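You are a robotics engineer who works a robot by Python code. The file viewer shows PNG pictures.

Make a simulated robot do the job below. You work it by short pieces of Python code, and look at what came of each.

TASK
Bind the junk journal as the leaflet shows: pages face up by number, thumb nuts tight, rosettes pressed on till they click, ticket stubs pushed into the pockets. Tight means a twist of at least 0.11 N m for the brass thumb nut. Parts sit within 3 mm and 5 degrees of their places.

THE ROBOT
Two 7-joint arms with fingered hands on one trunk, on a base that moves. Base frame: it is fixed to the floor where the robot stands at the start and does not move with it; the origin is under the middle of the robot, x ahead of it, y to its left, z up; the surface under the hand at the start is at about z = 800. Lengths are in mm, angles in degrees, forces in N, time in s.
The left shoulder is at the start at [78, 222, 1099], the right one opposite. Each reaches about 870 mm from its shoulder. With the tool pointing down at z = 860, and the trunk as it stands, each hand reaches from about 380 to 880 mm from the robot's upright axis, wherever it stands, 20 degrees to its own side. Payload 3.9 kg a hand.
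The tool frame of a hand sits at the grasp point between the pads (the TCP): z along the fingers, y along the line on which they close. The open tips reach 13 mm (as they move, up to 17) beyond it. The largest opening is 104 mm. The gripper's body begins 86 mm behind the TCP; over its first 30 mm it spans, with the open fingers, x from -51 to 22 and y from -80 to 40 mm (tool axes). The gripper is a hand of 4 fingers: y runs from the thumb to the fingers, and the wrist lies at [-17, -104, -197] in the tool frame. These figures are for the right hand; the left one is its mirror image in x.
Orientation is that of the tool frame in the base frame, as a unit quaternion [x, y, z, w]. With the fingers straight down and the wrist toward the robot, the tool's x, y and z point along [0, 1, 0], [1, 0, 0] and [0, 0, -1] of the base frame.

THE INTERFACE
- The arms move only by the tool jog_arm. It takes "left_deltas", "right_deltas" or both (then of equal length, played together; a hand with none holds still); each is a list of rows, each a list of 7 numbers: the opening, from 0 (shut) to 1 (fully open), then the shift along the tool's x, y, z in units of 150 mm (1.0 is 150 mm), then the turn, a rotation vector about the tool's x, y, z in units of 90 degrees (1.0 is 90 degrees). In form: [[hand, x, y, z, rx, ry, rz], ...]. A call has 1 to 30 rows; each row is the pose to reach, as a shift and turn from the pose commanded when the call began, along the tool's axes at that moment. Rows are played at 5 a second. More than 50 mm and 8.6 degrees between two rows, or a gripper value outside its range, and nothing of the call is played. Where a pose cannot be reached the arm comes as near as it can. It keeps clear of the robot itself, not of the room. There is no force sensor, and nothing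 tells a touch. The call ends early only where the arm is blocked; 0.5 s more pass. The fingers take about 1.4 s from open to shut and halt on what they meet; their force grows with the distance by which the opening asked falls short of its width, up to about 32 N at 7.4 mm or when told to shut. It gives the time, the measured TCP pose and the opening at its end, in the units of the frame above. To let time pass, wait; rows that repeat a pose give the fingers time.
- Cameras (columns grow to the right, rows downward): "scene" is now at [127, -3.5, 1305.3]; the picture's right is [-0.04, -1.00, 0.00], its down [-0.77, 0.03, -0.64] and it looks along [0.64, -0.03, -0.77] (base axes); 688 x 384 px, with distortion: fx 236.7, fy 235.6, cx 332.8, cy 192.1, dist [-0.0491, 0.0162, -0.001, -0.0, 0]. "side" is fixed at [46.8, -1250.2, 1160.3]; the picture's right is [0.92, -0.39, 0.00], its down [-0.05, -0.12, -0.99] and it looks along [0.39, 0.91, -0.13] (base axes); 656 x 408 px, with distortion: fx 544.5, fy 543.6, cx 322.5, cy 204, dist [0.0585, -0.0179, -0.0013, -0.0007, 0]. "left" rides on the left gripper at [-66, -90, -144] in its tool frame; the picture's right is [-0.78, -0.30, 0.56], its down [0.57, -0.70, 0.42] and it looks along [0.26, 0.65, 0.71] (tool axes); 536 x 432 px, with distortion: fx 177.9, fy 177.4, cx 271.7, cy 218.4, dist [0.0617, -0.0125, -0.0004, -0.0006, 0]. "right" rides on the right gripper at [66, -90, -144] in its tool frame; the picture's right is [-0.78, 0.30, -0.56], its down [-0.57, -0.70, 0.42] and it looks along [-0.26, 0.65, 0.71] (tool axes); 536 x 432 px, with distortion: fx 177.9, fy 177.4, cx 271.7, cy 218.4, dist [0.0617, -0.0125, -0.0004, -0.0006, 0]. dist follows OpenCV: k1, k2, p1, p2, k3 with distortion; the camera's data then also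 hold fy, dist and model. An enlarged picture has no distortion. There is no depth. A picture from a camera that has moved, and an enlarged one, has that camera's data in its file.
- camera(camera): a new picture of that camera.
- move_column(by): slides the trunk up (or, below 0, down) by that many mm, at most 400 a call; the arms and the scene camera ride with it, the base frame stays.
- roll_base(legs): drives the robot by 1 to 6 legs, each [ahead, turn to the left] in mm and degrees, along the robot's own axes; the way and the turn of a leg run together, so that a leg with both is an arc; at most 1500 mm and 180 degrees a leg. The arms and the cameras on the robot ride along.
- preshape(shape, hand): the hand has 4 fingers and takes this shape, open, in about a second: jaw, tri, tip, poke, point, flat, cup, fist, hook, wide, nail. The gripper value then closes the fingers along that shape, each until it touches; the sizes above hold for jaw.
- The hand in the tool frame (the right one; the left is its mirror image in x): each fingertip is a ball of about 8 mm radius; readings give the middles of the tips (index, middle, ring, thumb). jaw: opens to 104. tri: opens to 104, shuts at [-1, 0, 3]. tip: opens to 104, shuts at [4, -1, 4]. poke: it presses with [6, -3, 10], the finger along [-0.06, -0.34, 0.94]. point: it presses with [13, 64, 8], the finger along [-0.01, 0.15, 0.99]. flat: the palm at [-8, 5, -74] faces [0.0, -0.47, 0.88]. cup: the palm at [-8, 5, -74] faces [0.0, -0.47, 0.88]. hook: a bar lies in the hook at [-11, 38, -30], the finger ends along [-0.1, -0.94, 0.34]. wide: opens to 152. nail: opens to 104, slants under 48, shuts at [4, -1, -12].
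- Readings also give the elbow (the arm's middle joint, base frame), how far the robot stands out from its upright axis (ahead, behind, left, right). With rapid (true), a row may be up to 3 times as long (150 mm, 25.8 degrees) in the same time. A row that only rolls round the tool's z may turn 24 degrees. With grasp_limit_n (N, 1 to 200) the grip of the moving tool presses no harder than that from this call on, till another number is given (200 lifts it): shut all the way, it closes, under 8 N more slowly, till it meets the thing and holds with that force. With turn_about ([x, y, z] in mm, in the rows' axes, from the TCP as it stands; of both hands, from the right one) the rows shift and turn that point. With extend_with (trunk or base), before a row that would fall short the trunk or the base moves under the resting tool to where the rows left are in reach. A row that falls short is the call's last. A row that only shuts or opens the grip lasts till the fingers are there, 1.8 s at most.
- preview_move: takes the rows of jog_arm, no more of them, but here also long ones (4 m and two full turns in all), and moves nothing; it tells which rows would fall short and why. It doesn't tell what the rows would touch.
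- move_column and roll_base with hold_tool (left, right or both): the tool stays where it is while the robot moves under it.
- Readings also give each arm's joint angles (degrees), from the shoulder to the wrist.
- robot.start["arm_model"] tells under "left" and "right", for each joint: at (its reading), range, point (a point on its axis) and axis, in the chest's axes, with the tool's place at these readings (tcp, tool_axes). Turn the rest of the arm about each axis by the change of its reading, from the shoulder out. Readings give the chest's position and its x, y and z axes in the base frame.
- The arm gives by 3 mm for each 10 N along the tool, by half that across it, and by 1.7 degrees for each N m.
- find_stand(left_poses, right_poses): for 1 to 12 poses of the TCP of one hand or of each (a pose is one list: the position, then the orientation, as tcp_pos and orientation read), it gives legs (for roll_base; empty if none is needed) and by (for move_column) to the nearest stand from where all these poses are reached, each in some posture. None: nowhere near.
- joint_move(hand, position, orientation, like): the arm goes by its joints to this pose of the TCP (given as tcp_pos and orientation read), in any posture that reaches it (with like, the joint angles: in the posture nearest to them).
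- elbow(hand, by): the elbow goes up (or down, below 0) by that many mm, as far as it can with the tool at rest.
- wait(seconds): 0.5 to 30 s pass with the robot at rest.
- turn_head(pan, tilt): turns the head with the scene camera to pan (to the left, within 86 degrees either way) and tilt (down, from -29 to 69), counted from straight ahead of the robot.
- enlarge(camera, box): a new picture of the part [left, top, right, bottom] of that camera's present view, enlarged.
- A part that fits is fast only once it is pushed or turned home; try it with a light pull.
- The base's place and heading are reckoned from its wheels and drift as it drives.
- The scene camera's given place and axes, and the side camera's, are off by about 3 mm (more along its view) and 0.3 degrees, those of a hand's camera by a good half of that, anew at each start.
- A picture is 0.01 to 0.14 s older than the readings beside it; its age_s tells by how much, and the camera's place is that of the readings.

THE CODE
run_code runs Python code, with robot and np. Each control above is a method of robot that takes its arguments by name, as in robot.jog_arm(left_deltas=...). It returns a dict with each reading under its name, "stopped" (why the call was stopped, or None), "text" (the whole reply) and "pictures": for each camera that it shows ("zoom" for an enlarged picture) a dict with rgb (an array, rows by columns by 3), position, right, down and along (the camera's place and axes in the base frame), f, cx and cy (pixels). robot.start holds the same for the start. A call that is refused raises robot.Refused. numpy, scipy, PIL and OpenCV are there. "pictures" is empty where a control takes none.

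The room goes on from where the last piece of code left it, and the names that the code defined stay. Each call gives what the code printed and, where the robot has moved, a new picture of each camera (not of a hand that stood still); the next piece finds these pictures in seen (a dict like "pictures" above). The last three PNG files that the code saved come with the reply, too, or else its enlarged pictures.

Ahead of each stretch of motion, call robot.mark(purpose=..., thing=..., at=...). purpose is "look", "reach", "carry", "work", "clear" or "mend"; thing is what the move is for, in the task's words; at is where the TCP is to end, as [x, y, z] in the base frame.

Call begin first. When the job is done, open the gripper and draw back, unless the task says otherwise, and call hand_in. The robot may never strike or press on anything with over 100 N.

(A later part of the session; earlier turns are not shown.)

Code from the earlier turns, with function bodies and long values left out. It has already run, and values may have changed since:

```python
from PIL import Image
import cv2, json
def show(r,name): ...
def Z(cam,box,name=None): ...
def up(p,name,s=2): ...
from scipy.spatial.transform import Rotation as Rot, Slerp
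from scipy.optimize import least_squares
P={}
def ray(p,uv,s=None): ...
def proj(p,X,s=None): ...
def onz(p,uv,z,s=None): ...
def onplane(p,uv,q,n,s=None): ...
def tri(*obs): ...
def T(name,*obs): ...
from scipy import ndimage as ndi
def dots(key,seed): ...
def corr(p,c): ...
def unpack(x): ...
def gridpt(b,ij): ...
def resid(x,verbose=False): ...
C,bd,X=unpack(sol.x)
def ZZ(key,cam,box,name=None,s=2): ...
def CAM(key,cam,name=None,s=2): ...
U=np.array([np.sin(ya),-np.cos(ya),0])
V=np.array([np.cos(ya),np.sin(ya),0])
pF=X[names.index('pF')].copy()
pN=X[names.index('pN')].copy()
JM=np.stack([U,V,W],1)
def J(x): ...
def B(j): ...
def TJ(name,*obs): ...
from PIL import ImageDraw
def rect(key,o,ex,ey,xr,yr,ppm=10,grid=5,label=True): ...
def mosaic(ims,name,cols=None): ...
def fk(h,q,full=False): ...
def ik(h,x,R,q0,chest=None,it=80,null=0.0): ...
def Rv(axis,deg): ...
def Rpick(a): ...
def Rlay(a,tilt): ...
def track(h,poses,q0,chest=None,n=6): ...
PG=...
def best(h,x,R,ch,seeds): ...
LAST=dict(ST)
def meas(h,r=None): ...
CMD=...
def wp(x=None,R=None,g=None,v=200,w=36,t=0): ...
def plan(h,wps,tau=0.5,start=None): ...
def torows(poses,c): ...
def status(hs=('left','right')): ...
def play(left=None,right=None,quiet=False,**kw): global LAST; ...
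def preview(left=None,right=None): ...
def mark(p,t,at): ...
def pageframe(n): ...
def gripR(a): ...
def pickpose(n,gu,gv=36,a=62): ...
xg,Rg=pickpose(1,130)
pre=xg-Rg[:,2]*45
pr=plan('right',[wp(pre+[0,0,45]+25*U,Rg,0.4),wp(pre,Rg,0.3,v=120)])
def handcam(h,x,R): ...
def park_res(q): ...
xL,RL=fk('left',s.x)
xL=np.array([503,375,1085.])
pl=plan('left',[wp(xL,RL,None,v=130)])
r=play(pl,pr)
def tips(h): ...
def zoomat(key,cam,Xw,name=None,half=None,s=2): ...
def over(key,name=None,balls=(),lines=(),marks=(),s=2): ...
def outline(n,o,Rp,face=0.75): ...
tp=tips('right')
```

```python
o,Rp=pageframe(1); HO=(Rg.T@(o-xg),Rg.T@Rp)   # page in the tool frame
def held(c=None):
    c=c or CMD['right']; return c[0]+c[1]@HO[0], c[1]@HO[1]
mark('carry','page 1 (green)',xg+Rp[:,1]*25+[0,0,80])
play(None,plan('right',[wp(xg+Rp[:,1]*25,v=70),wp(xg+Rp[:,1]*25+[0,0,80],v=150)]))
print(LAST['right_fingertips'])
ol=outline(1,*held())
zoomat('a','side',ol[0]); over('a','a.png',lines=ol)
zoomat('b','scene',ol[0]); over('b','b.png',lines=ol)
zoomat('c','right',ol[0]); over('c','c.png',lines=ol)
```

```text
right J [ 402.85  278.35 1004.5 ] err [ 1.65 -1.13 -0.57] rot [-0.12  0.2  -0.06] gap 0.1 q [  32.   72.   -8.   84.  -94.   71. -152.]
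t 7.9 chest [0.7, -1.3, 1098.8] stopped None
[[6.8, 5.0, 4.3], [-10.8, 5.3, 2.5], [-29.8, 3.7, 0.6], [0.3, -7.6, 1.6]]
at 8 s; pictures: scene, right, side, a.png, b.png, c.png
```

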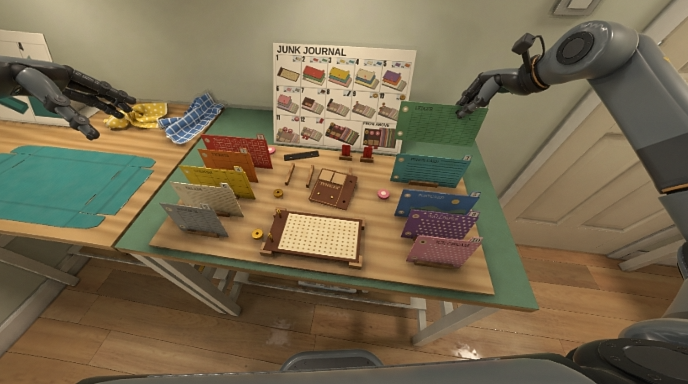

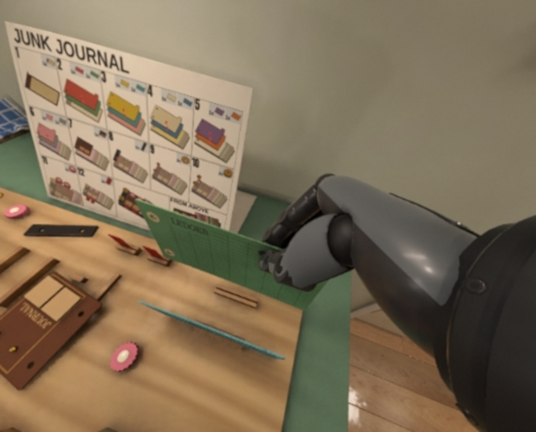

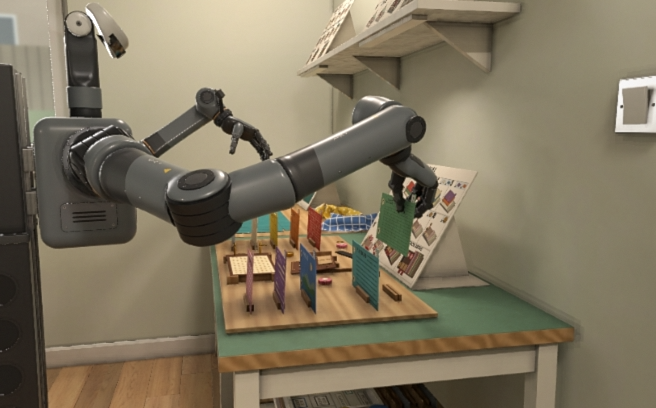

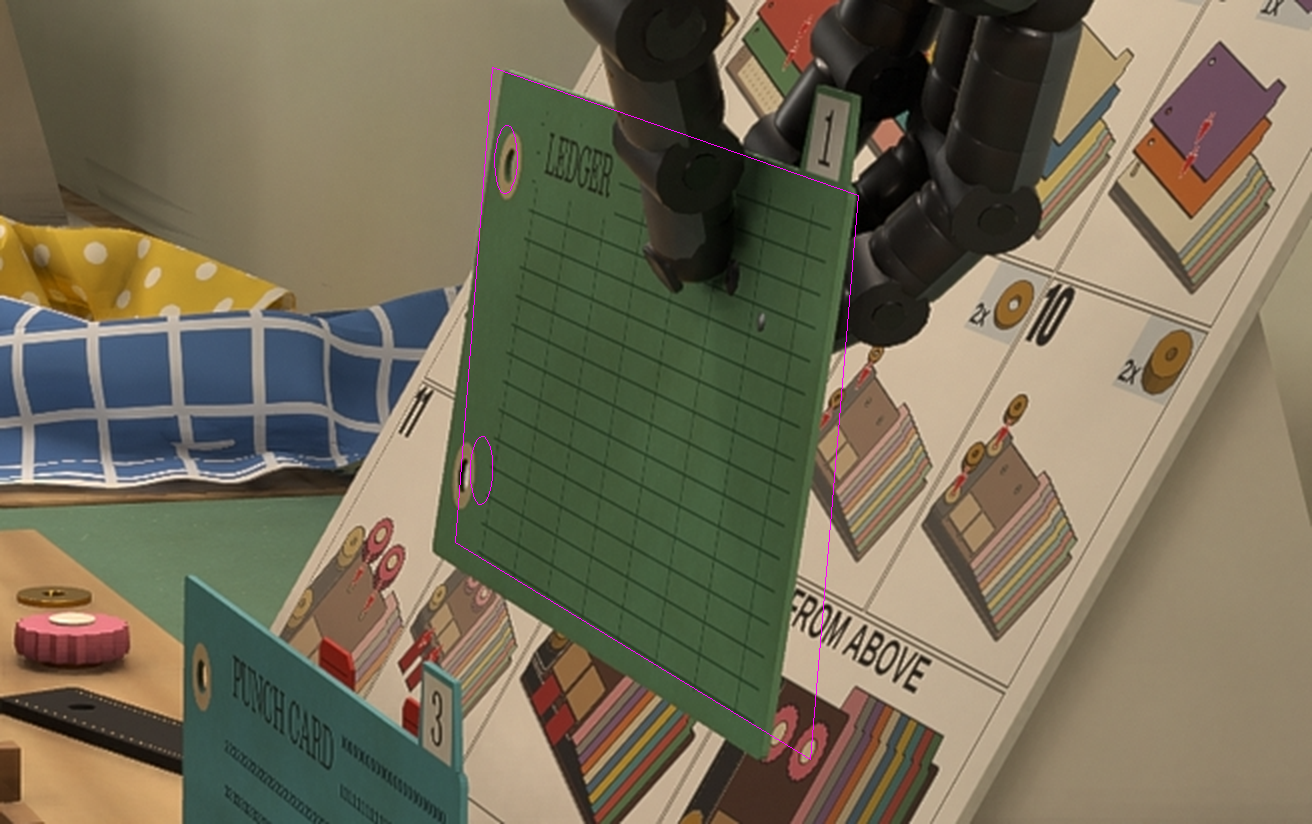

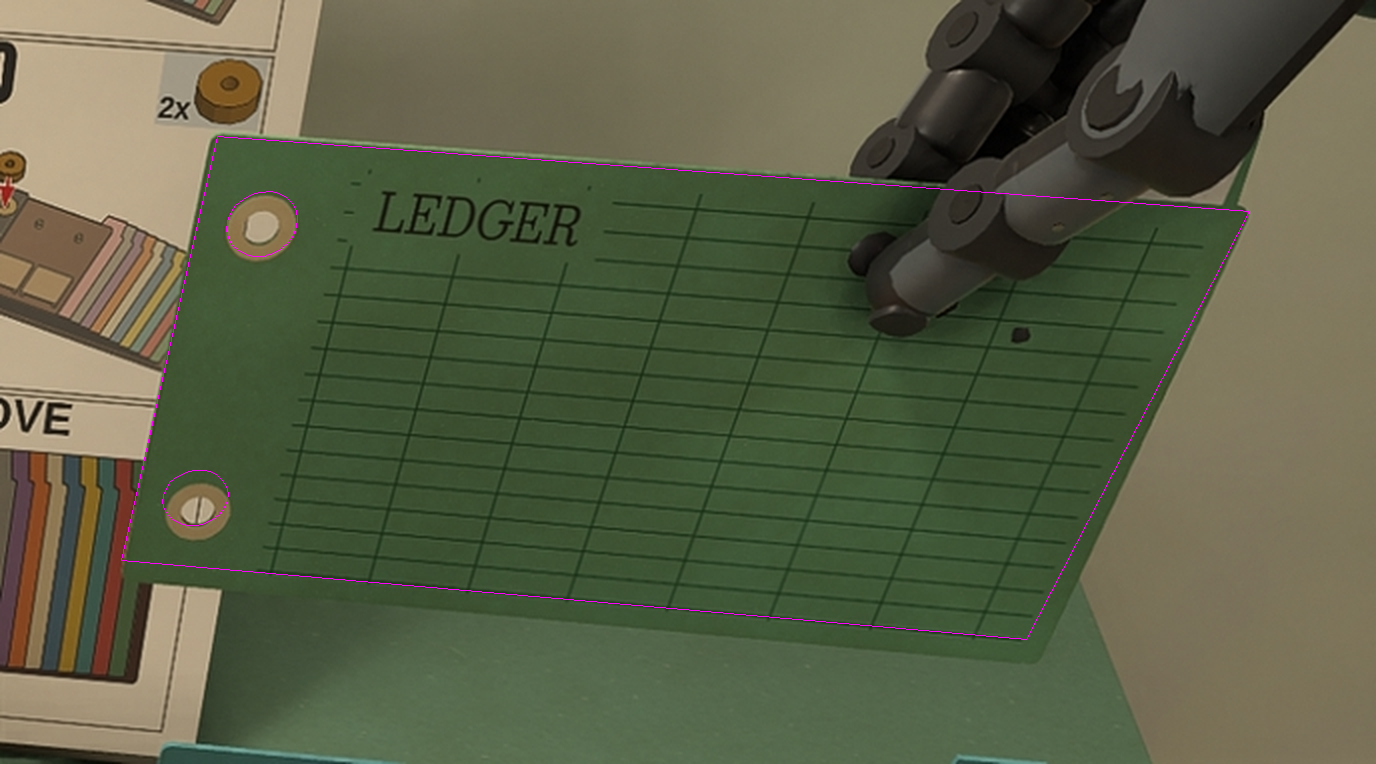

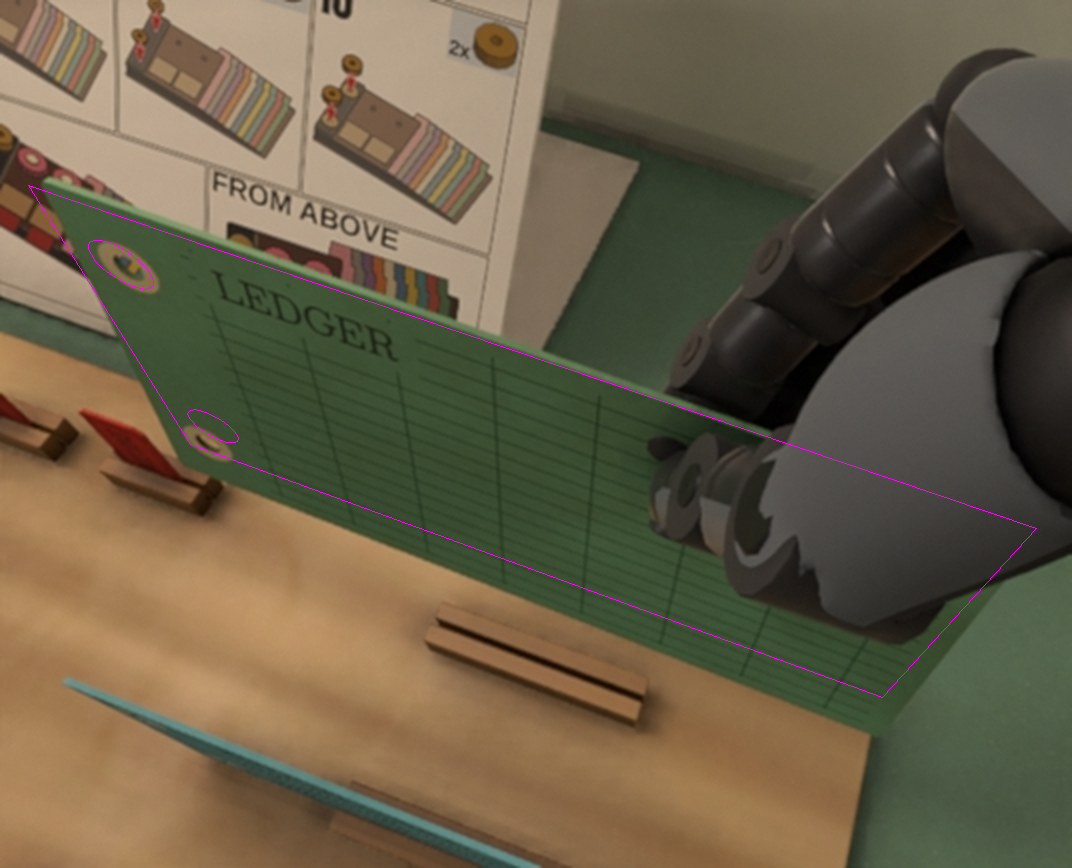

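```python
def ringfind(key,c,Rp,rng=14,ro=7.2,ri=3.65):
    ppm=4; m=rng+11; im=rect(key,c,Rp[:,0],Rp[:,1],(-m,m),(-m,m),ppm,0).astype(np.float32)
    k=int(10.5*ppm); yy,xx=np.mgrid[-k:k+1,-k:k+1]; rr=np.hypot(xx,yy)/ppm
    A=((rr>ri+.9)&(rr<ro-.6)).astype(np.float32); Bk=((rr>ro+.6)&(rr<ro+2.8)).astype(np.float32); A/=A.sum(); Bk/=Bk.sum()
    f=lambda I,K: cv2.filter2D(I,-1,K)
    ma,mb=f(im,A),f(im,Bk); va=(f(im*im,A)-ma*ma).sum(-1).clip(0); vb=(f(im*im,Bk)-mb*mb).sum(-1).clip(0)
    sc=np.linalg.norm(ma-mb,axis=-1)/(np.sqrt(va+vb)+6); sc[:k]=0;sc[-k:]=0;sc[:,:k]=0;sc[:,-k:]=0
    v,u=np.unravel_index(sc.argmax(),sc.shape)
    return c+Rp[:,0]*(u/ppm-m)+Rp[:,1]*(m-v/ppm),sc.max()
def edgeobs(key,Xw,Nw,rng,minc=12):
    p=P[key]; im=p['rgb'].astype(np.float32); ts=np.arange(-rng-.5,rng+.51,0.1)
    uv=proj(p,Xw[:,None]+ts[None,:,None]*Nw[:,None],1).astype(np.float32)
    ok=(uv.min((1,2))>1)&(uv[...,0].max(1)<im.shape[1]-2)&(uv[...,1].max(1)<im.shape[0]-2)
    pr=cv2.remap(im,uv[...,0],uv[...,1],cv2.INTER_CUBIC); g=np.linalg.norm(ndi.gaussian_filter1d(pr,2.5,axis=1,order=1),axis=-1)*10
    g[:,:5]=0; g[:,-5:]=0; i=g.argmax(1); n=np.arange(len(i)); a,b,c=g[n,(i-1).clip(0)],g[n,i],g[n,(i+1).clip(0,len(ts)-1)]
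    t=ts[i]+0.1*0.5*(a-c)/np.minimum(a-2*b+c,-1e-6); ok&=(b>minc)&(i>5)&(i<len(ts)-6)
    return Xw+t[:,None]*Nw,ok
def fitedges(keys,o,Rp,model,ranges=(2.5,1.2,0.8),prior=None,verbose=True):
    # model: points (n,3), in-plane normals (n,3), weights, in the part's frame
    Mp,Mn,Mw=model
    for rng in ranges:
        obs=[]
        for k in keys:
            Xw=o+Mp@Rp.T; Nw=Mn@Rp.T; E,ok=edgeobs(k,Xw,Nw,rng); Tw=np.cross(Rp[:,2],Nw) if Mn.shape[1]==3 else None
            d=E-P[k]['position']; nn=np.cross(d,Tw); nn/=np.linalg.norm(nn,axis=1)[:,None]
            obs.append((Mp[ok],E[ok],nn[ok],Mw[ok]))
        def rs(x,split=False):
            R=Rot.from_rotvec(x[3:]/100).as_matrix()@Rp; r=[((o+x[:3]+m@R.T-E)*nn).sum(1)*w for m,E,nn,w in obs]
            if split: return r
            return np.concatenate(r+[x*0.01]+([prior(o+x[:3],R)] if prior else []))
        s=least_squares(rs,np.zeros(6),loss='cauchy',f_scale=0.25*rng); rr=rs(s.x,True)
        o=o+s.x[:3]; Rp=Rot.from_rotvec(s.x[3:]/100).as_matrix()@Rp
    if verbose: print(' fit',[(k,len(r),round(float(np.median(np.abs(r))),2) if len(r) else None) for k,r in zip(keys,rr)])
    return o,Rp
def pagemodel(n):
    L=PG[n]['L']-13.2; th=np.linspace(0,2*np.pi,32,endpoint=False); ps=[];ns=[];ws=[]
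    for s_ in (-33.2,33.2):
        for t in th: ps.append([7.2*np.cos(t),s_+7.2*np.sin(t),.75]); ns.append([np.cos(t),np.sin(t),0]); ws.append(1)
    for u in np.linspace(-8,L-5,20): ps.append([u,-51,0]); ns.append([0,-1,0]); ws.append(.3)
    for u in np.linspace(-8,L-70,10): ps.append([u,51,0]); ns.append([0,1,0]); ws.append(.3)
    for v in np.linspace(-46,46,10): ps+= [[-13.2,v,0],[L,v,0]]; ns+=[[-1,0,0],[1,0,0]]; ws+=[.3,.3]
    return np.array(ps,float),np.array(ns,float),np.array(ws)
def fitpage(n,keys,o,Rp,pin=None,rng=14):
    for it in range(2):
        ob=[]
        for k in keys:
            for s_ in (-33.2,33.2):
                m=np.array([0,s_,.75]); X_,sc=ringfind(k,o+Rp@m,Rp,rng if it==0 else 4)
                d=X_-P[k]['position']; 
                if sc>0.8: ob.append((m,X_,d/np.linalg.norm(d)))
                if it==1: print('  ',k,round(float(sc),1),end='')
        pl=Rp.T@(pin-o) if pin is not None else np.array([100,0,0.])
        pl[2]=0; pw=pin if pin is not None else o+Rp@pl
        def rs(x):
            R=Rot.from_rotvec(x[3:]/100).as_matrix()@Rp
            return np.concatenate([np.cross(o+x[:3]+R@m-X_,d) for m,X_,d in ob]+[(o+x[:3]+R@pl-pw)*0.1])
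        s=least_squares(rs,np.zeros(6),loss='soft_l1',f_scale=0.5); o=o+s.x[:3]; Rp=Rot.from_rotvec(s.x[3:]/100).as_matrix()@Rp
    return fitedges(keys,o,Rp,pagemodel(n))
o1,R1=fitpage(1,['a','b','c'],*held(),pin=CMD['right'][0]-1.5*CMD['right'][1][:,1])
h0=held(); print('shift in page axes',h0[1].T@(o1-h0[0]),'turn',Rot.from_matrix(h0[1].T@R1).as_rotvec(degrees=True),'tool axes',Rot.from_matrix(Rg.T@R1@h0[1].T@Rg).as_rotvec(degrees=True))
ol=outline(1,o1,R1); mosaic([over(k,lines=ol,s=1) for k in 'abc'],'a.png',2)
```

```text
a 4.8   a 5.1   b 7.3   b 7.0   c 4.9   c 6.0 fit [('a', 75, 0.08), ('b', 91, 0.17), ('c', 77, 0.12)]
shift in page axes [ 0.4  -1.27  1.67] turn [-4.22 -1.4   0.18] tool axes [ 3.07 -0.18  3.21]
at 8 s; pictures: a.png
```

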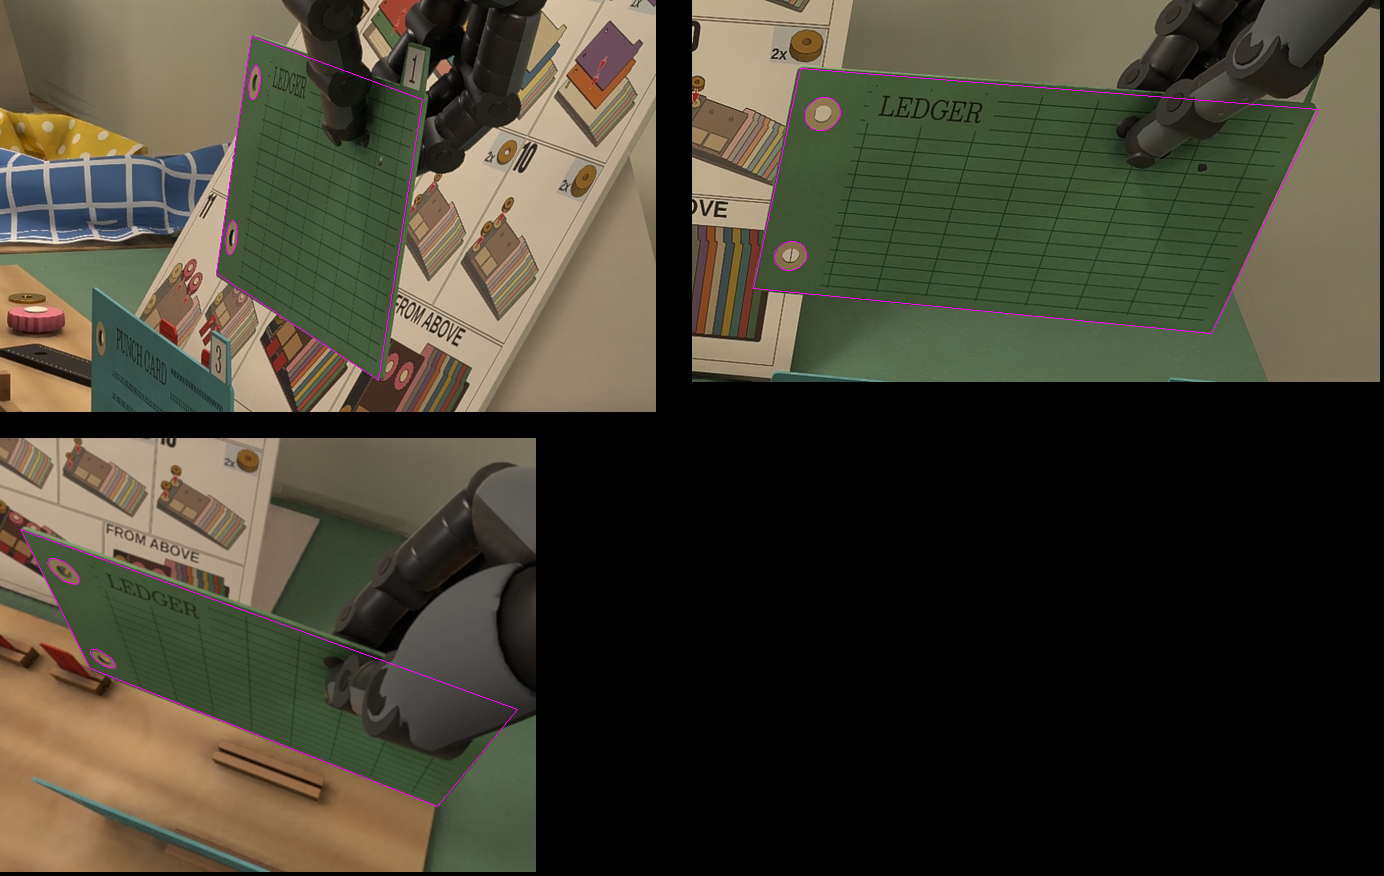

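```python
c=CMD['right']; HO=(c[1].T@(o1-c[0]),c[1].T@R1)
def handfor(o,Rp): 
    R=Rp@HO[1].T; return o-R@HO[0],R
def layR(tilt,roll=0): return Rv(U,roll)@Rv(V,-tilt)@JM
xh,Rh=handfor(B([0,0,865+20]),layR(12))
print(J(xh))
mid=xh+[0,0,55]+20*U+25*V
pp=plan('right',[wp(mid,Rh,v=200,w=38),wp(xh,v=100)],tau=0.6)
preview(None,pp)
for x,R,g in pp[::2]:
    ol=outline(1,*held((x,R)))[0]; j=J(ol[:4]); print(J(x).round(),'low corner',j[j[:,2].argmin()].round(),'BR',j[1].round(),'back of hand',J(x+R@[-40,42,-50]).round(),'wrist',J(x+R@[-17,-104,-197]).round())
```

```text
[127.27  37.01 909.91]
18 rows: every row is in reach
right fingertips at the last pose, as now bent (base frame): [[431.0, -9.0, 904.0], [421.0, -24.0, 906.0], [411.0, -40.0, 910.0], [428.0, -14.0, 917.0]]
[ 398.  277. 1005.] low corner [255. 264. 917.] BR [458. 259. 919.] back of hand [ 457.  321. 1026.] wrist [ 505.  187. 1179.]
[ 370.  253. 1000.] low corner [229. 229. 913.] BR [431. 221. 919.] back of hand [ 430.  299. 1016.] wrist [ 473.  190. 1188.]
[326. 215. 993.] low corner [186. 173. 911.] BR [388. 163. 924.] back of hand [386. 262. 999.] wrist [ 423.  198. 1194.]
[281. 177. 986.] low corner [142. 118. 913.] BR [344. 108. 934.] back of hand [343. 223. 982.] wrist [ 373.  208. 1187.]
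[237. 139. 979.] low corner [ 98.  67. 918.] BR [298.  58. 948.] back of hand [299. 181. 965.] wrist [ 325.  217. 1169.]
[192. 101. 972.] low corner [ 53.  18. 927.] BR [252.  13. 963.] back of hand [256. 137. 950.] wrist [ 278.  222. 1139.]
[154.  67. 960.] low corner [ 14. -20. 930.] BR [212. -21. 971.] back of hand [219.  97. 933.] wrist [ 239.  218. 1101.]
[136.  47. 933.] low corner [ -5. -41. 906.] BR [193. -41. 948.] back of hand [201.  76. 904.] wrist [ 220.  205. 1066.]
[128.  38. 912.] low corner [-12. -50. 885.] BR [186. -50. 927.] back of hand [193.  66. 884.] wrist [ 213.  196. 1046.]
at 8 s; pictures: scene, side
```

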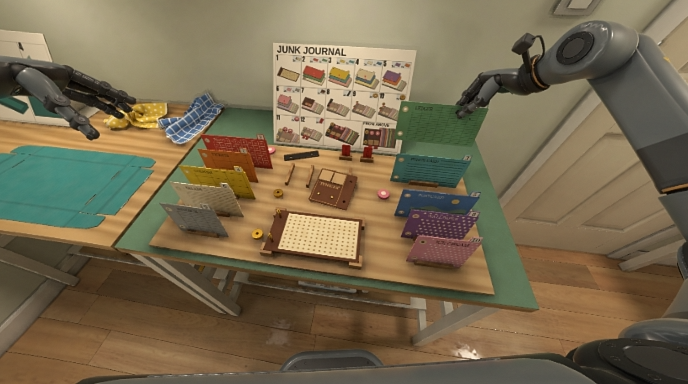

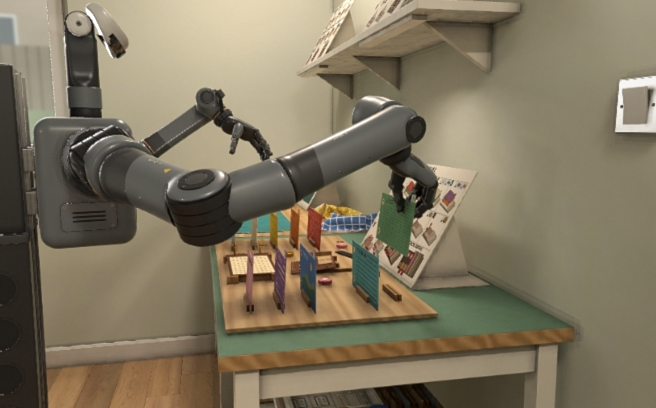

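```python
standing=set(range(2,11))
def boxes():
    bx={}
    for n in standing:
        g=PG[n]; bx['p%d'%n]=([g['l'],g['v']-1,813],[g['l']+g['L'],g['v']+(9 if g['lean'] else 2.5),915.5]); bx['tab%d'%n]=([g['l']+g['L']-24,g['v']-1+(6 if g['lean'] else 0),813],[g['l']+g['L'],g['v']+(10 if g['lean'] else 2.5),931])
    bx.update(STATIC); return bx
STATIC={'plate':([-295,-79,700],[483,320,813.3]),'table':([-390,-97,760],[560,600,805]),'cradle':([-21,-63,813],[204,63,832]),'cover':([52,92,813],[178,212,837]),'stubs':([110,279,813],[216,295,869]),'rails':([-26,150,813],[150,250,824])}
def handpts(h,g,shape='jaw'):
    y=52*g; pts=[]
    for x_,xt in ((12,7),(-11,-11),(-34,-30)):
        pts+=[([xt,8+y,3],9),([(x_+xt)/2,23+y*.8,-10],10),([x_,33+y*.5,-38],11),([x_,30+y*.25,-65],11),([x_,25,-88],14)]
    pts+=[([0,-9-y,3],9),([0,-12-y*.9,-22],11),([0,-17-y*.65,-52],14),([0,-35-y*.3,-85],20),([-15,0,-110],32),([-15,-30,-125],35),([-17,-45,-130],45),([-17,-75,-165],48),([-17,-104,-197],50),([-17,-135,-200],45),([66,-95,-150],25)]
    A=np.array([p for p,_ in pts],float); r_=np.array([r for _,r in pts],float)
    if h=='left': A[:,0]*=-1
    return A,r_
def clear(h,poses,n=None,skip=(),extra=None,show=4):
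    bx=boxes(); res={}
    for i,(x,R,g) in enumerate(poses):
        A,r_=handpts(h,g); sets={'hand':(J(x+A@R.T),r_)}
        if n:
            o,Rp=held((x,R)); L=PG[n]['L']-13.2; uu,vv=np.meshgrid(np.linspace(-13,L,14),np.linspace(-51,51,9)); q=np.c_[uu.ravel(),vv.ravel(),0*uu.ravel()]
            sets['page']=(J(o+q@Rp.T),np.zeros(len(q)))
        for sn,(j,rr) in sets.items():
            ds={k:np.linalg.norm(np.maximum(np.maximum(np.array(a)-j,j-np.array(b)),0),axis=1)-rr for k,(a,b) in bx.items() if k not in skip}
            ds['leaflet']=-((j[:,1]-342)*0.876-(j[:,2]-803)*0.483)-rr+np.maximum(np.maximum(-122-j[:,0],j[:,0]-298),0)
            if h=='right':
                A2,r2=handpts('left',CMD['left'][2]); j2=J(CMD['left'][0]+A2@CMD['left'][1].T); ds['other']=(np.linalg.norm(j[:,None]-j2[None],axis=-1)-r2).min(1)-rr
            for k,d in ds.items():
                if d.min()<res.get((sn,k),(1e9,))[0]: res[(sn,k)]=(d.min(),i,int(d.argmin()))
    out=sorted(res.items(),key=lambda kv:kv[1][0])[:show]; print(' clear:',[(k,round(v[0]),v[1],v[2]) for k,v in out]); return out[0][1][0]
def slerp(R0,R1,s): return Slerp([0,1],Rot.from_matrix([R0,R1]))(s).as_matrix()
c=CMD['right']
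pp=plan('right',[wp(c[0]+[0,0,35]-40*U-15*V,slerp(c[1],Rh,.15),v=150),wp(mid+[0,0,15],Rh,v=200,w=38),wp(xh,v=110)],tau=0.6)
clear('right',pp,1)
```

```text
clear: [(('page', 'tab3'), 26, 2, 13), (('page', 'p3'), 34, 3, 4), (('hand', 'cover'), 36, 17, 2), (('hand', 'cradle'), 41, 17, 2)]
at 8 s; pictures: none, as the robot has not moved
```

```python
mark('carry','page 1 (green)',xh)
play(None,pp)
def lookpage(n,show='a.png'):
    o,Rp=held(); ol=outline(n,o,Rp); near=np.vstack(ol[1:]+[B([[-25,-68,831],[-25,68,831],[15,-68,831]]),o+Rp@[60,-51,0],o+Rp@[60,51,0]])
    zoomat('S','scene',np.vstack([near,ol[0][1]])); zoomat('L','left',near); zoomat('Rr','right',ol[0])
    return ol
ol=lookpage(1)
over('S','a.png',lines=ol,marks=[pF,pN]); over('L','b.png',lines=ol,marks=[pF,pN])
zoomat('D','side',np.vstack([ol[0],tips('right'),pN-[0,0,40]])); over('D','c.png',lines=ol,marks=[pF,pN])
```

```text
right J [128.77  36.2  910.4 ] err [ 1.5  -0.81  0.49] rot [ 0.24 -0.12  0.11] gap 0.1 q [ 61.  47. -61.  80. -62.  99. -94.]
t 12.0 chest [0.4, 0.2, 1097.6] stopped None
at 12 s; pictures: scene, right, side, a.png, b.png, c.png
```

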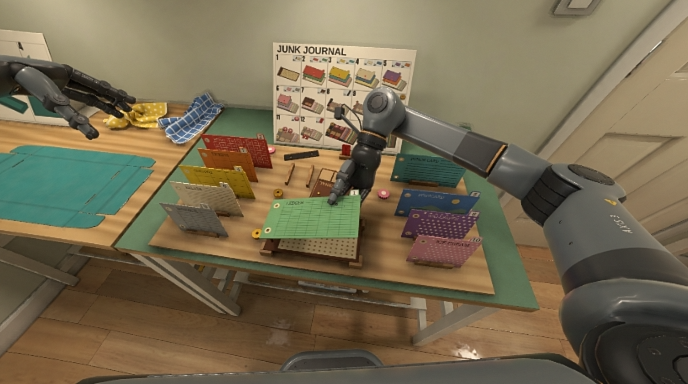

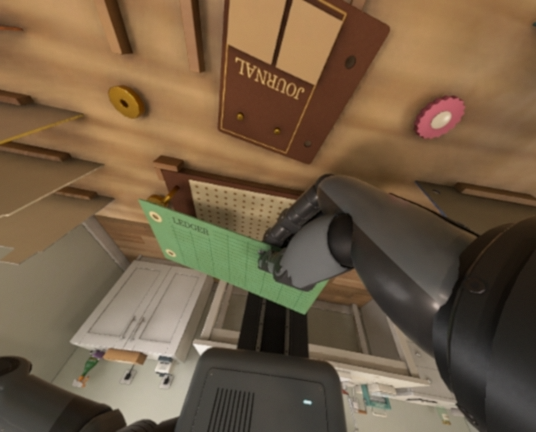

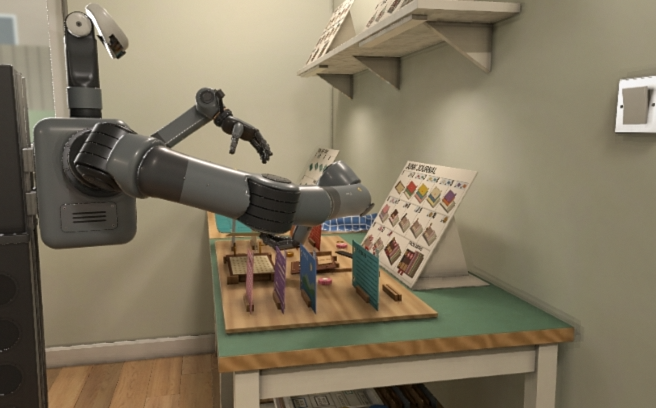

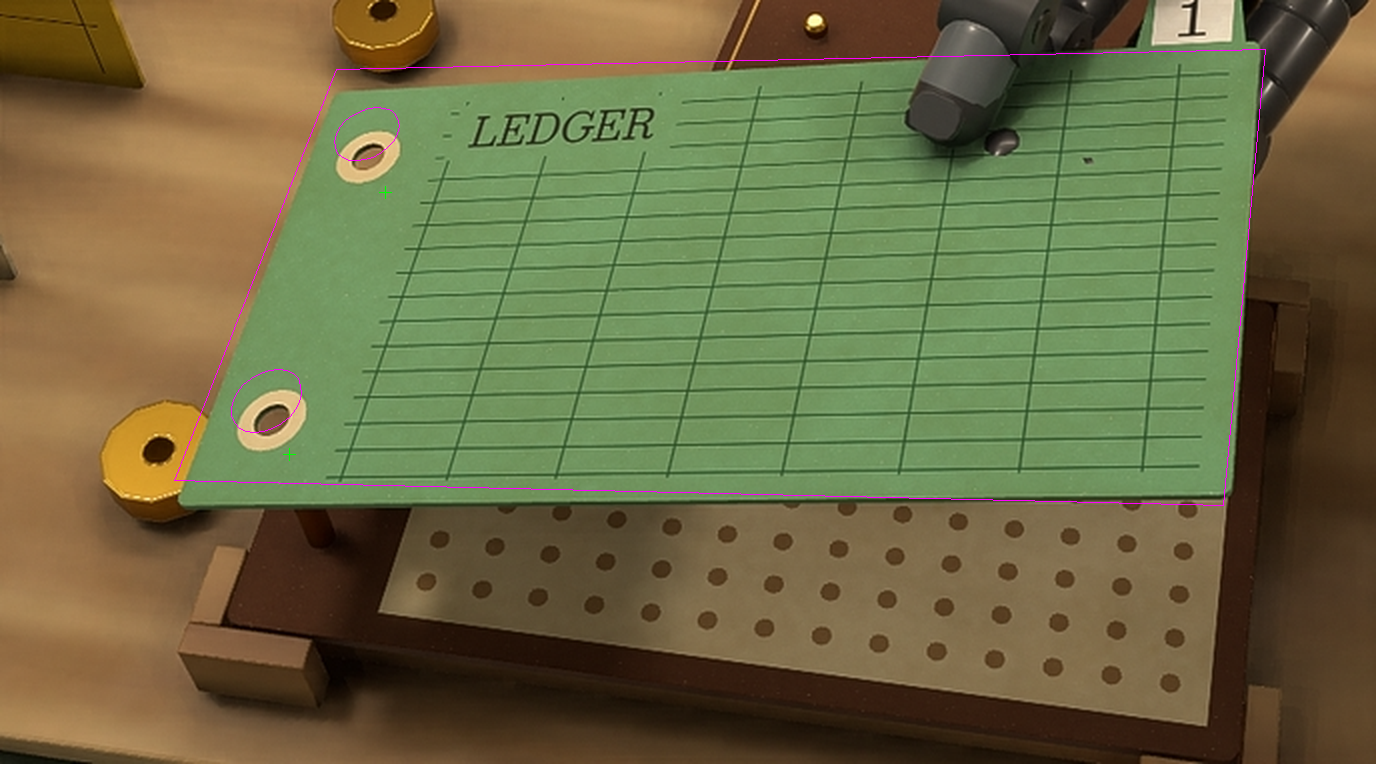

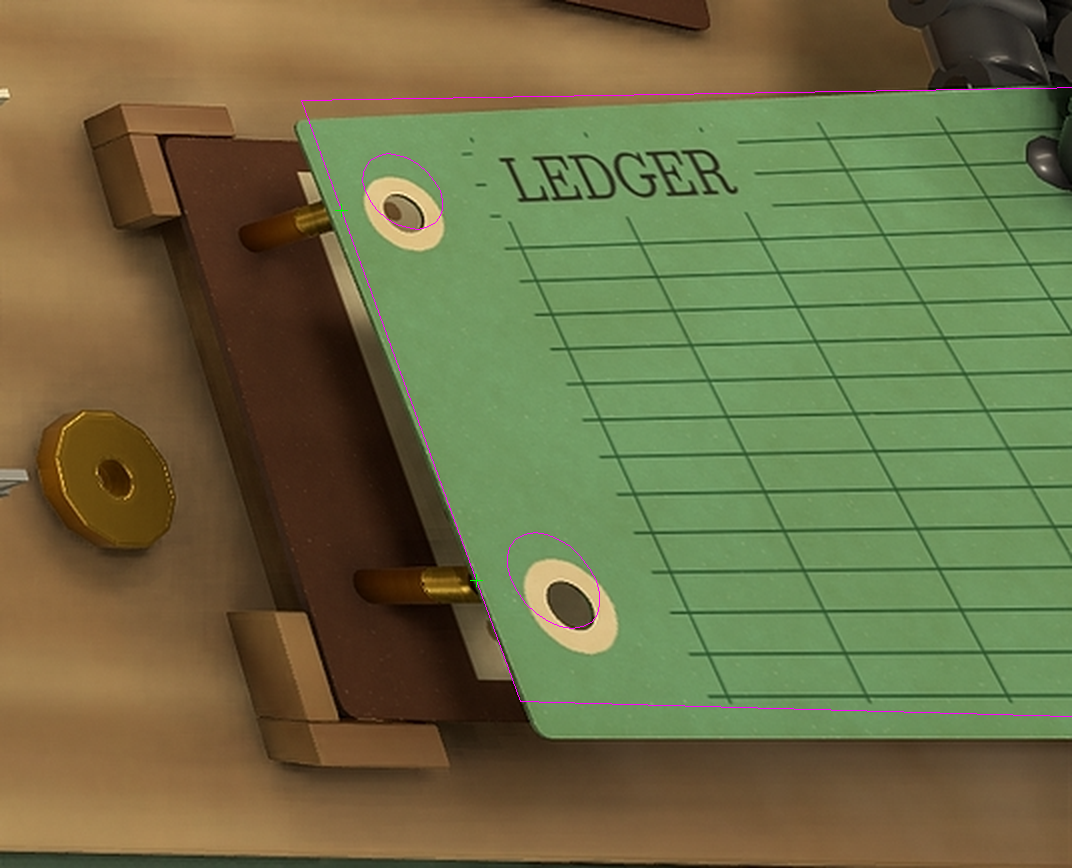

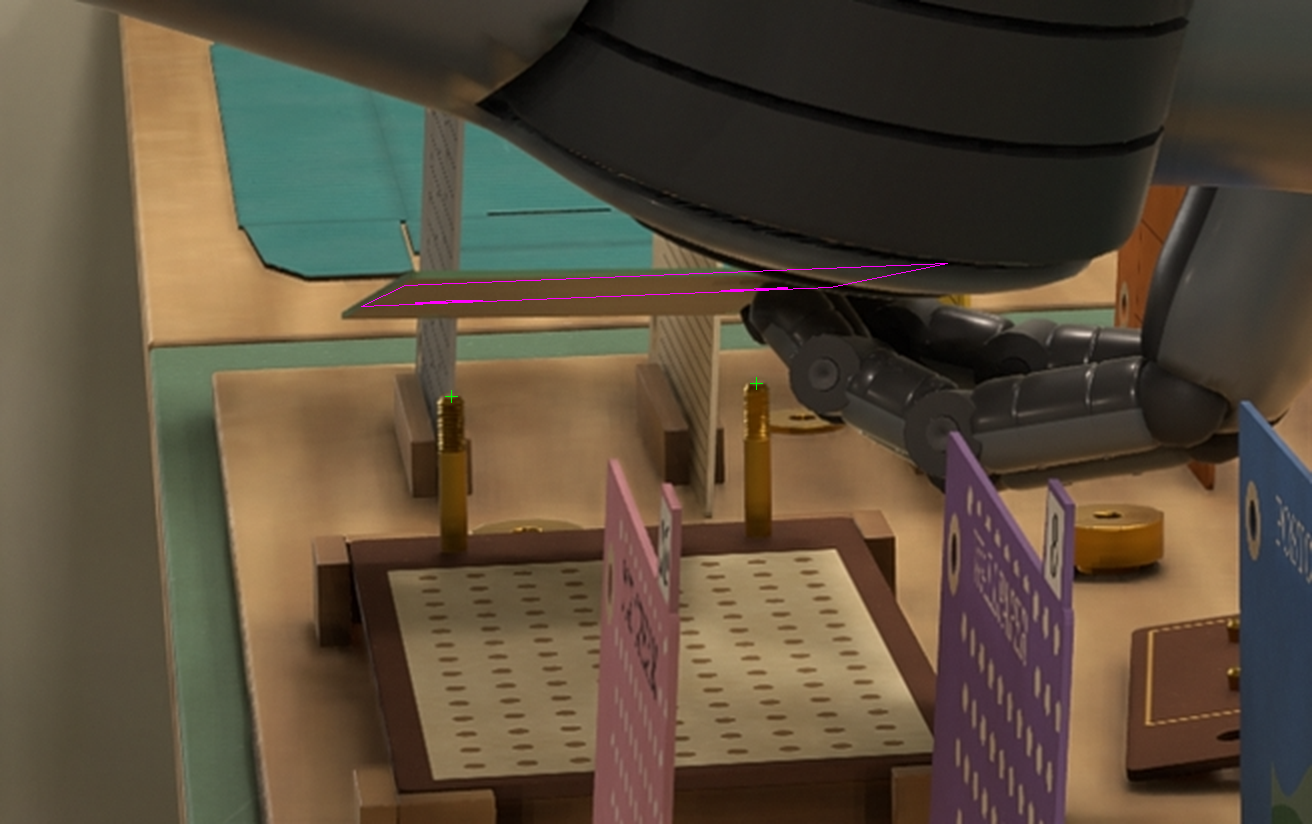

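```python
print(LAST['right_elbow'],J(LAST['right_elbow']))
# precise post tips in the two reference views
ims=[rect(k,B([0,v,864.8]),U,V,(-6,6),(-6,6),25,1) for k in ('refS','refL','l1','s1') for v in (33,-33)]
mosaic(ims,'a.png',4)
ims=[rect(k,B([0,0,832]),U,V,(-30,20),(-72,72),5,10) for k in ('refS','S','refL','L')]
mosaic(ims,'b.png')
```

```text
[323.2, -367.1, 1033.1] [ 492.9    -2.66 1033.1 ]
at 12 s; pictures: a.png, b.png
```

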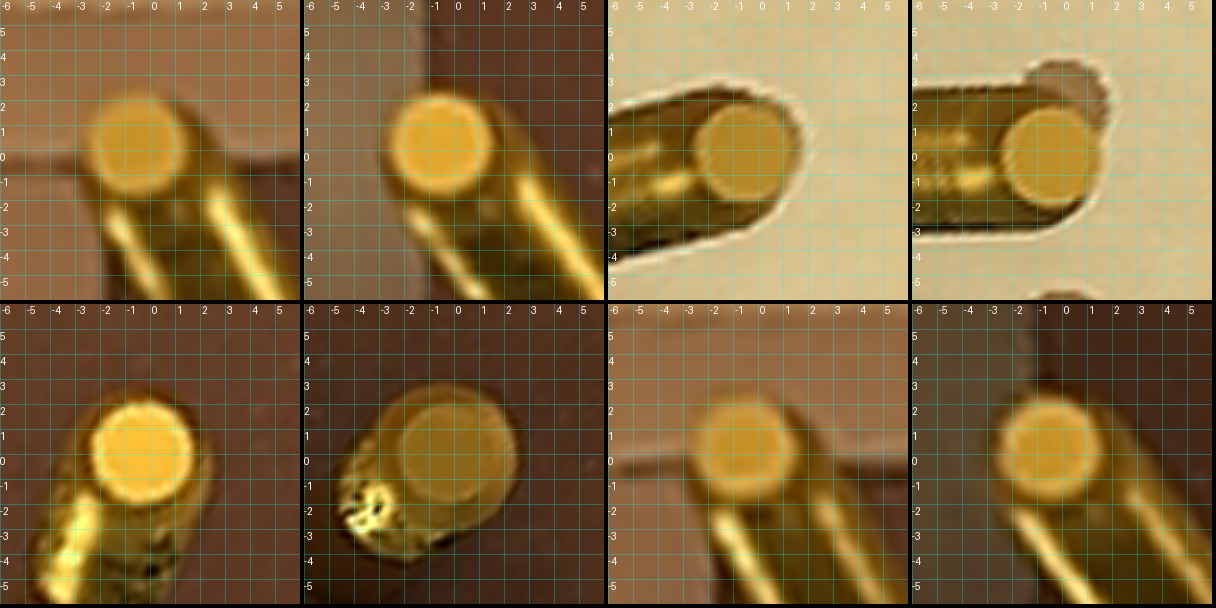

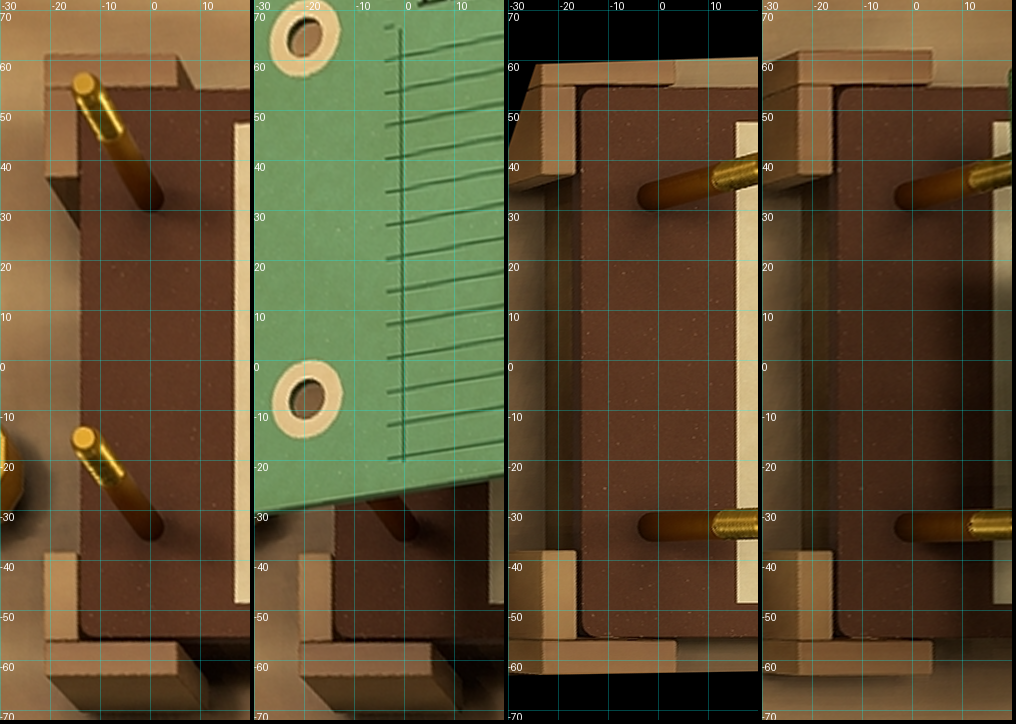

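```python
def shiftcam(key,duv): P[key]=dict(P[key]); P[key]['position']=P[key]['position']+duv[0]*U+duv[1]*V
shiftcam('refS',(0.5,-0.25)); shiftcam('refL',(0.37,0.17))
POST=[B([0,-33,864.8]),B([0,33,864.8])]
def regpatch(key,sg,m=0):
    ppm=5; yr=(-60.5-m,-35+m) if sg<0 else (35-m,60.5+m)
    im=rect(key,B([0,0,830.3]),U,V,(-24-m,7+m),yr,ppm,0).astype(np.float32).mean(-1); im=np.log(ndi.gaussian_filter(im,1.5)+15)
    return np.dstack(np.gradient(im)).astype(np.float32)
def register(key,ref,sgs,m=5):
    out=[]
    for sg in sgs:
        t=regpatch(ref,sg); im=regpatch(key,sg,m); hh,ww=t.shape[:2]
        uu,vv=np.meshgrid(-24+np.arange(ww)/5,(-35 if sg<0 else 60.5)-np.arange(hh)/5)
        mask=(~((uu>-15.5)&(np.abs(vv)<54.5))).astype(np.float32); tm=t*mask[...,None]
        num=cv2.matchTemplate(im,tm,cv2.TM_CCORR); den=np.sqrt(cv2.matchTemplate((im**2).sum(-1),mask,cv2.TM_CCORR)*(tm**2).sum()); sc=num/den
        v,u=np.unravel_index(sc.argmax(),sc.shape); f=lambda a,b,c: 0.5*(a-c)/(a-2*b+c)
        if not(0<u<sc.shape[1]-1 and 0<v<sc.shape[0]-1): print('reg edge!',key); continue
        du=(u+f(*sc[v,u-1:u+2]))/5-m; dv=-((v+f(*sc[v-1:v+2,u]))/5-m); out.append((du,dv,sc.max()))
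    out=np.array(out); print(' reg',key,out.tolist() and out.round(2).tolist()); good=out[out[:,2]>0.6]
    if len(good): shiftcam(key,-good[:,:2].mean(0))
def measure(n,rng=14):
    register('S','refS',[-1]); register('L','refL',[-1,1])
    c=CMD['right']; o,Rp=fitpage(n,['S','L'],*held(),pin=c[0]-1.5*c[1][:,1],rng=rng)
    hs=J(np.array([o+Rp@[0,s_,0] for s_ in (-33.2,33.2)])); Mj=JM.T@Rp
    print(' holes',hs.round(2).tolist(),'tilt %.1f roll %.1f yaw %.2f'%(np.degrees(np.arcsin(Mj[2,0])),np.degrees(np.arcsin(Mj[2,1])),np.degrees(np.arctan2(-Mj[0,1],Mj[1,1]))))
    return o,Rp
o1,R1=measure(1)
ol=outline(1,o1,R1); mosaic([over(k,lines=ol,marks=POST,s=1) for k in ('S','L','Rr','D')],'a.png',2)
```

```text
reg S [[-0.51, 0.1, 0.95]]
 reg L [[-0.0, -0.29, 0.94], [0.16, -0.11, 0.68]]
   S 9.0   S 7.4   L 10.8   L 9.0 fit [('S', 96, 0.11), ('L', 78, 0.12)]
 holes [[2.24, -36.59, 883.73], [1.01, 29.75, 881.32]] tilt 12.8 roll -2.1 yaw 1.06
at 12 s; pictures: a.png
```

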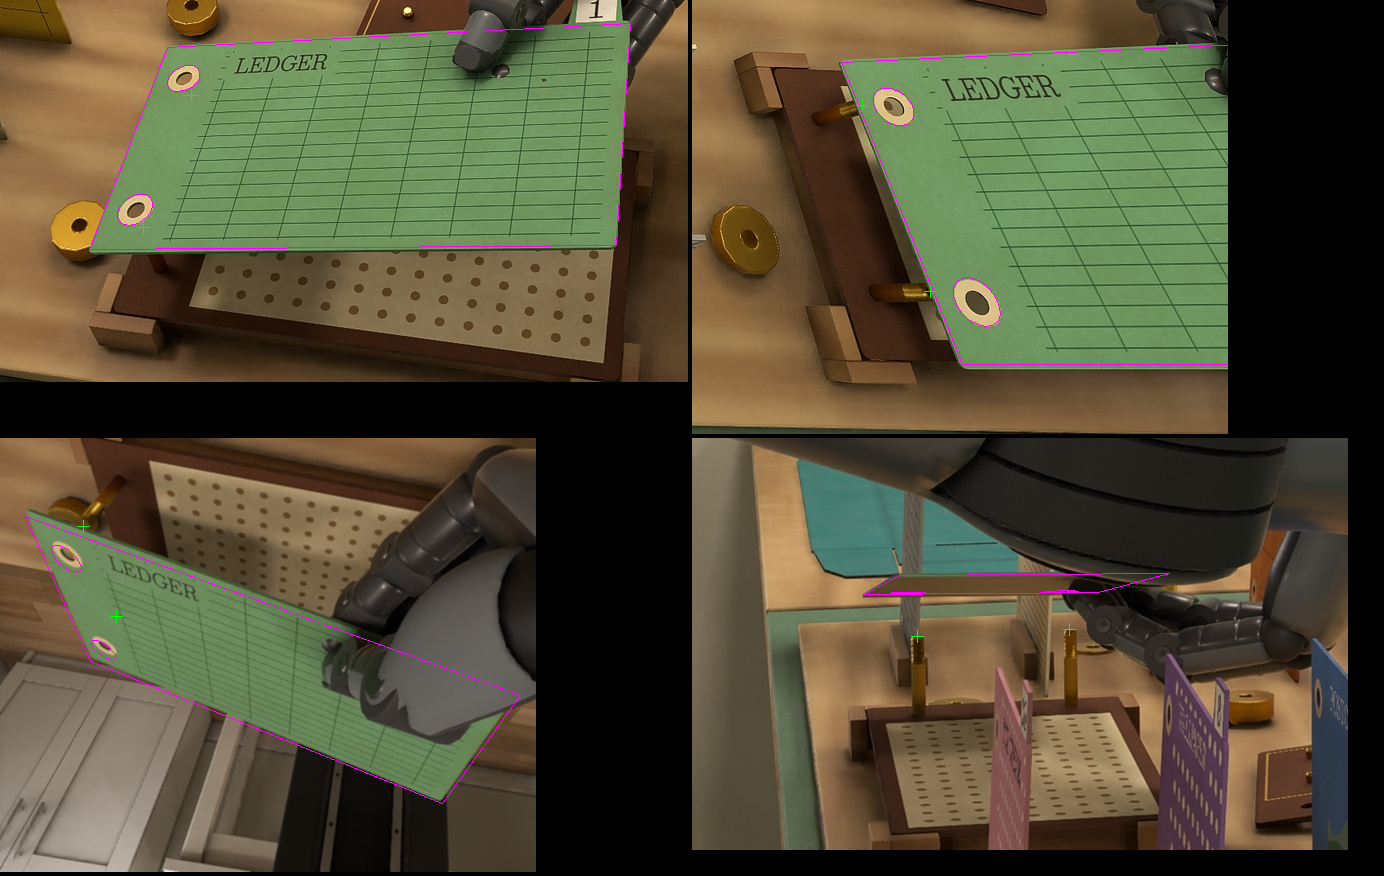

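```python
def sethold(o,Rp):
    global HO
    c=CMD['right']; HO=(c[1].T@(o-c[0]),c[1].T@Rp)
sethold(o1,R1)
xh,Rh=handfor(B([0,0,868.5]),layR(11))
mark('carry','page 1 (green)',xh)
play(None,plan('right',[wp(xh,Rh,v=40)],tau=0.3))
lookpage(1); o1,R1=measure(1,6)
ol=outline(1,o1,R1); mosaic([over(k,lines=ol,marks=POST,s=1) for k in ('S','L')],'a.png',2)
```

```text
right J [128.11  36.48 893.5 ] err [ 0.87 -0.6   0.34] rot [ 0.09  0.18 -0.28] gap 0.1 q [ 58.  48. -60.  82. -63.  95. -96.]
t 13.0 chest [0.5, 0.4, 1097.6] stopped None
 reg S [[-0.49, 0.17, 0.97]]
 reg L [[0.04, -0.3, 0.91], [0.21, -0.18, 0.69]]
   S 9.7   S 8.3   L 10.9   L 9.3 fit [('S', 94, 0.12), ('L', 78, 0.11)]
 holes [[-1.24, -32.79, 869.86], [-0.98, 33.61, 869.63]] tilt 10.8 roll -0.2 yaw -0.22
at 13 s; pictures: scene, right, side, a.png
```

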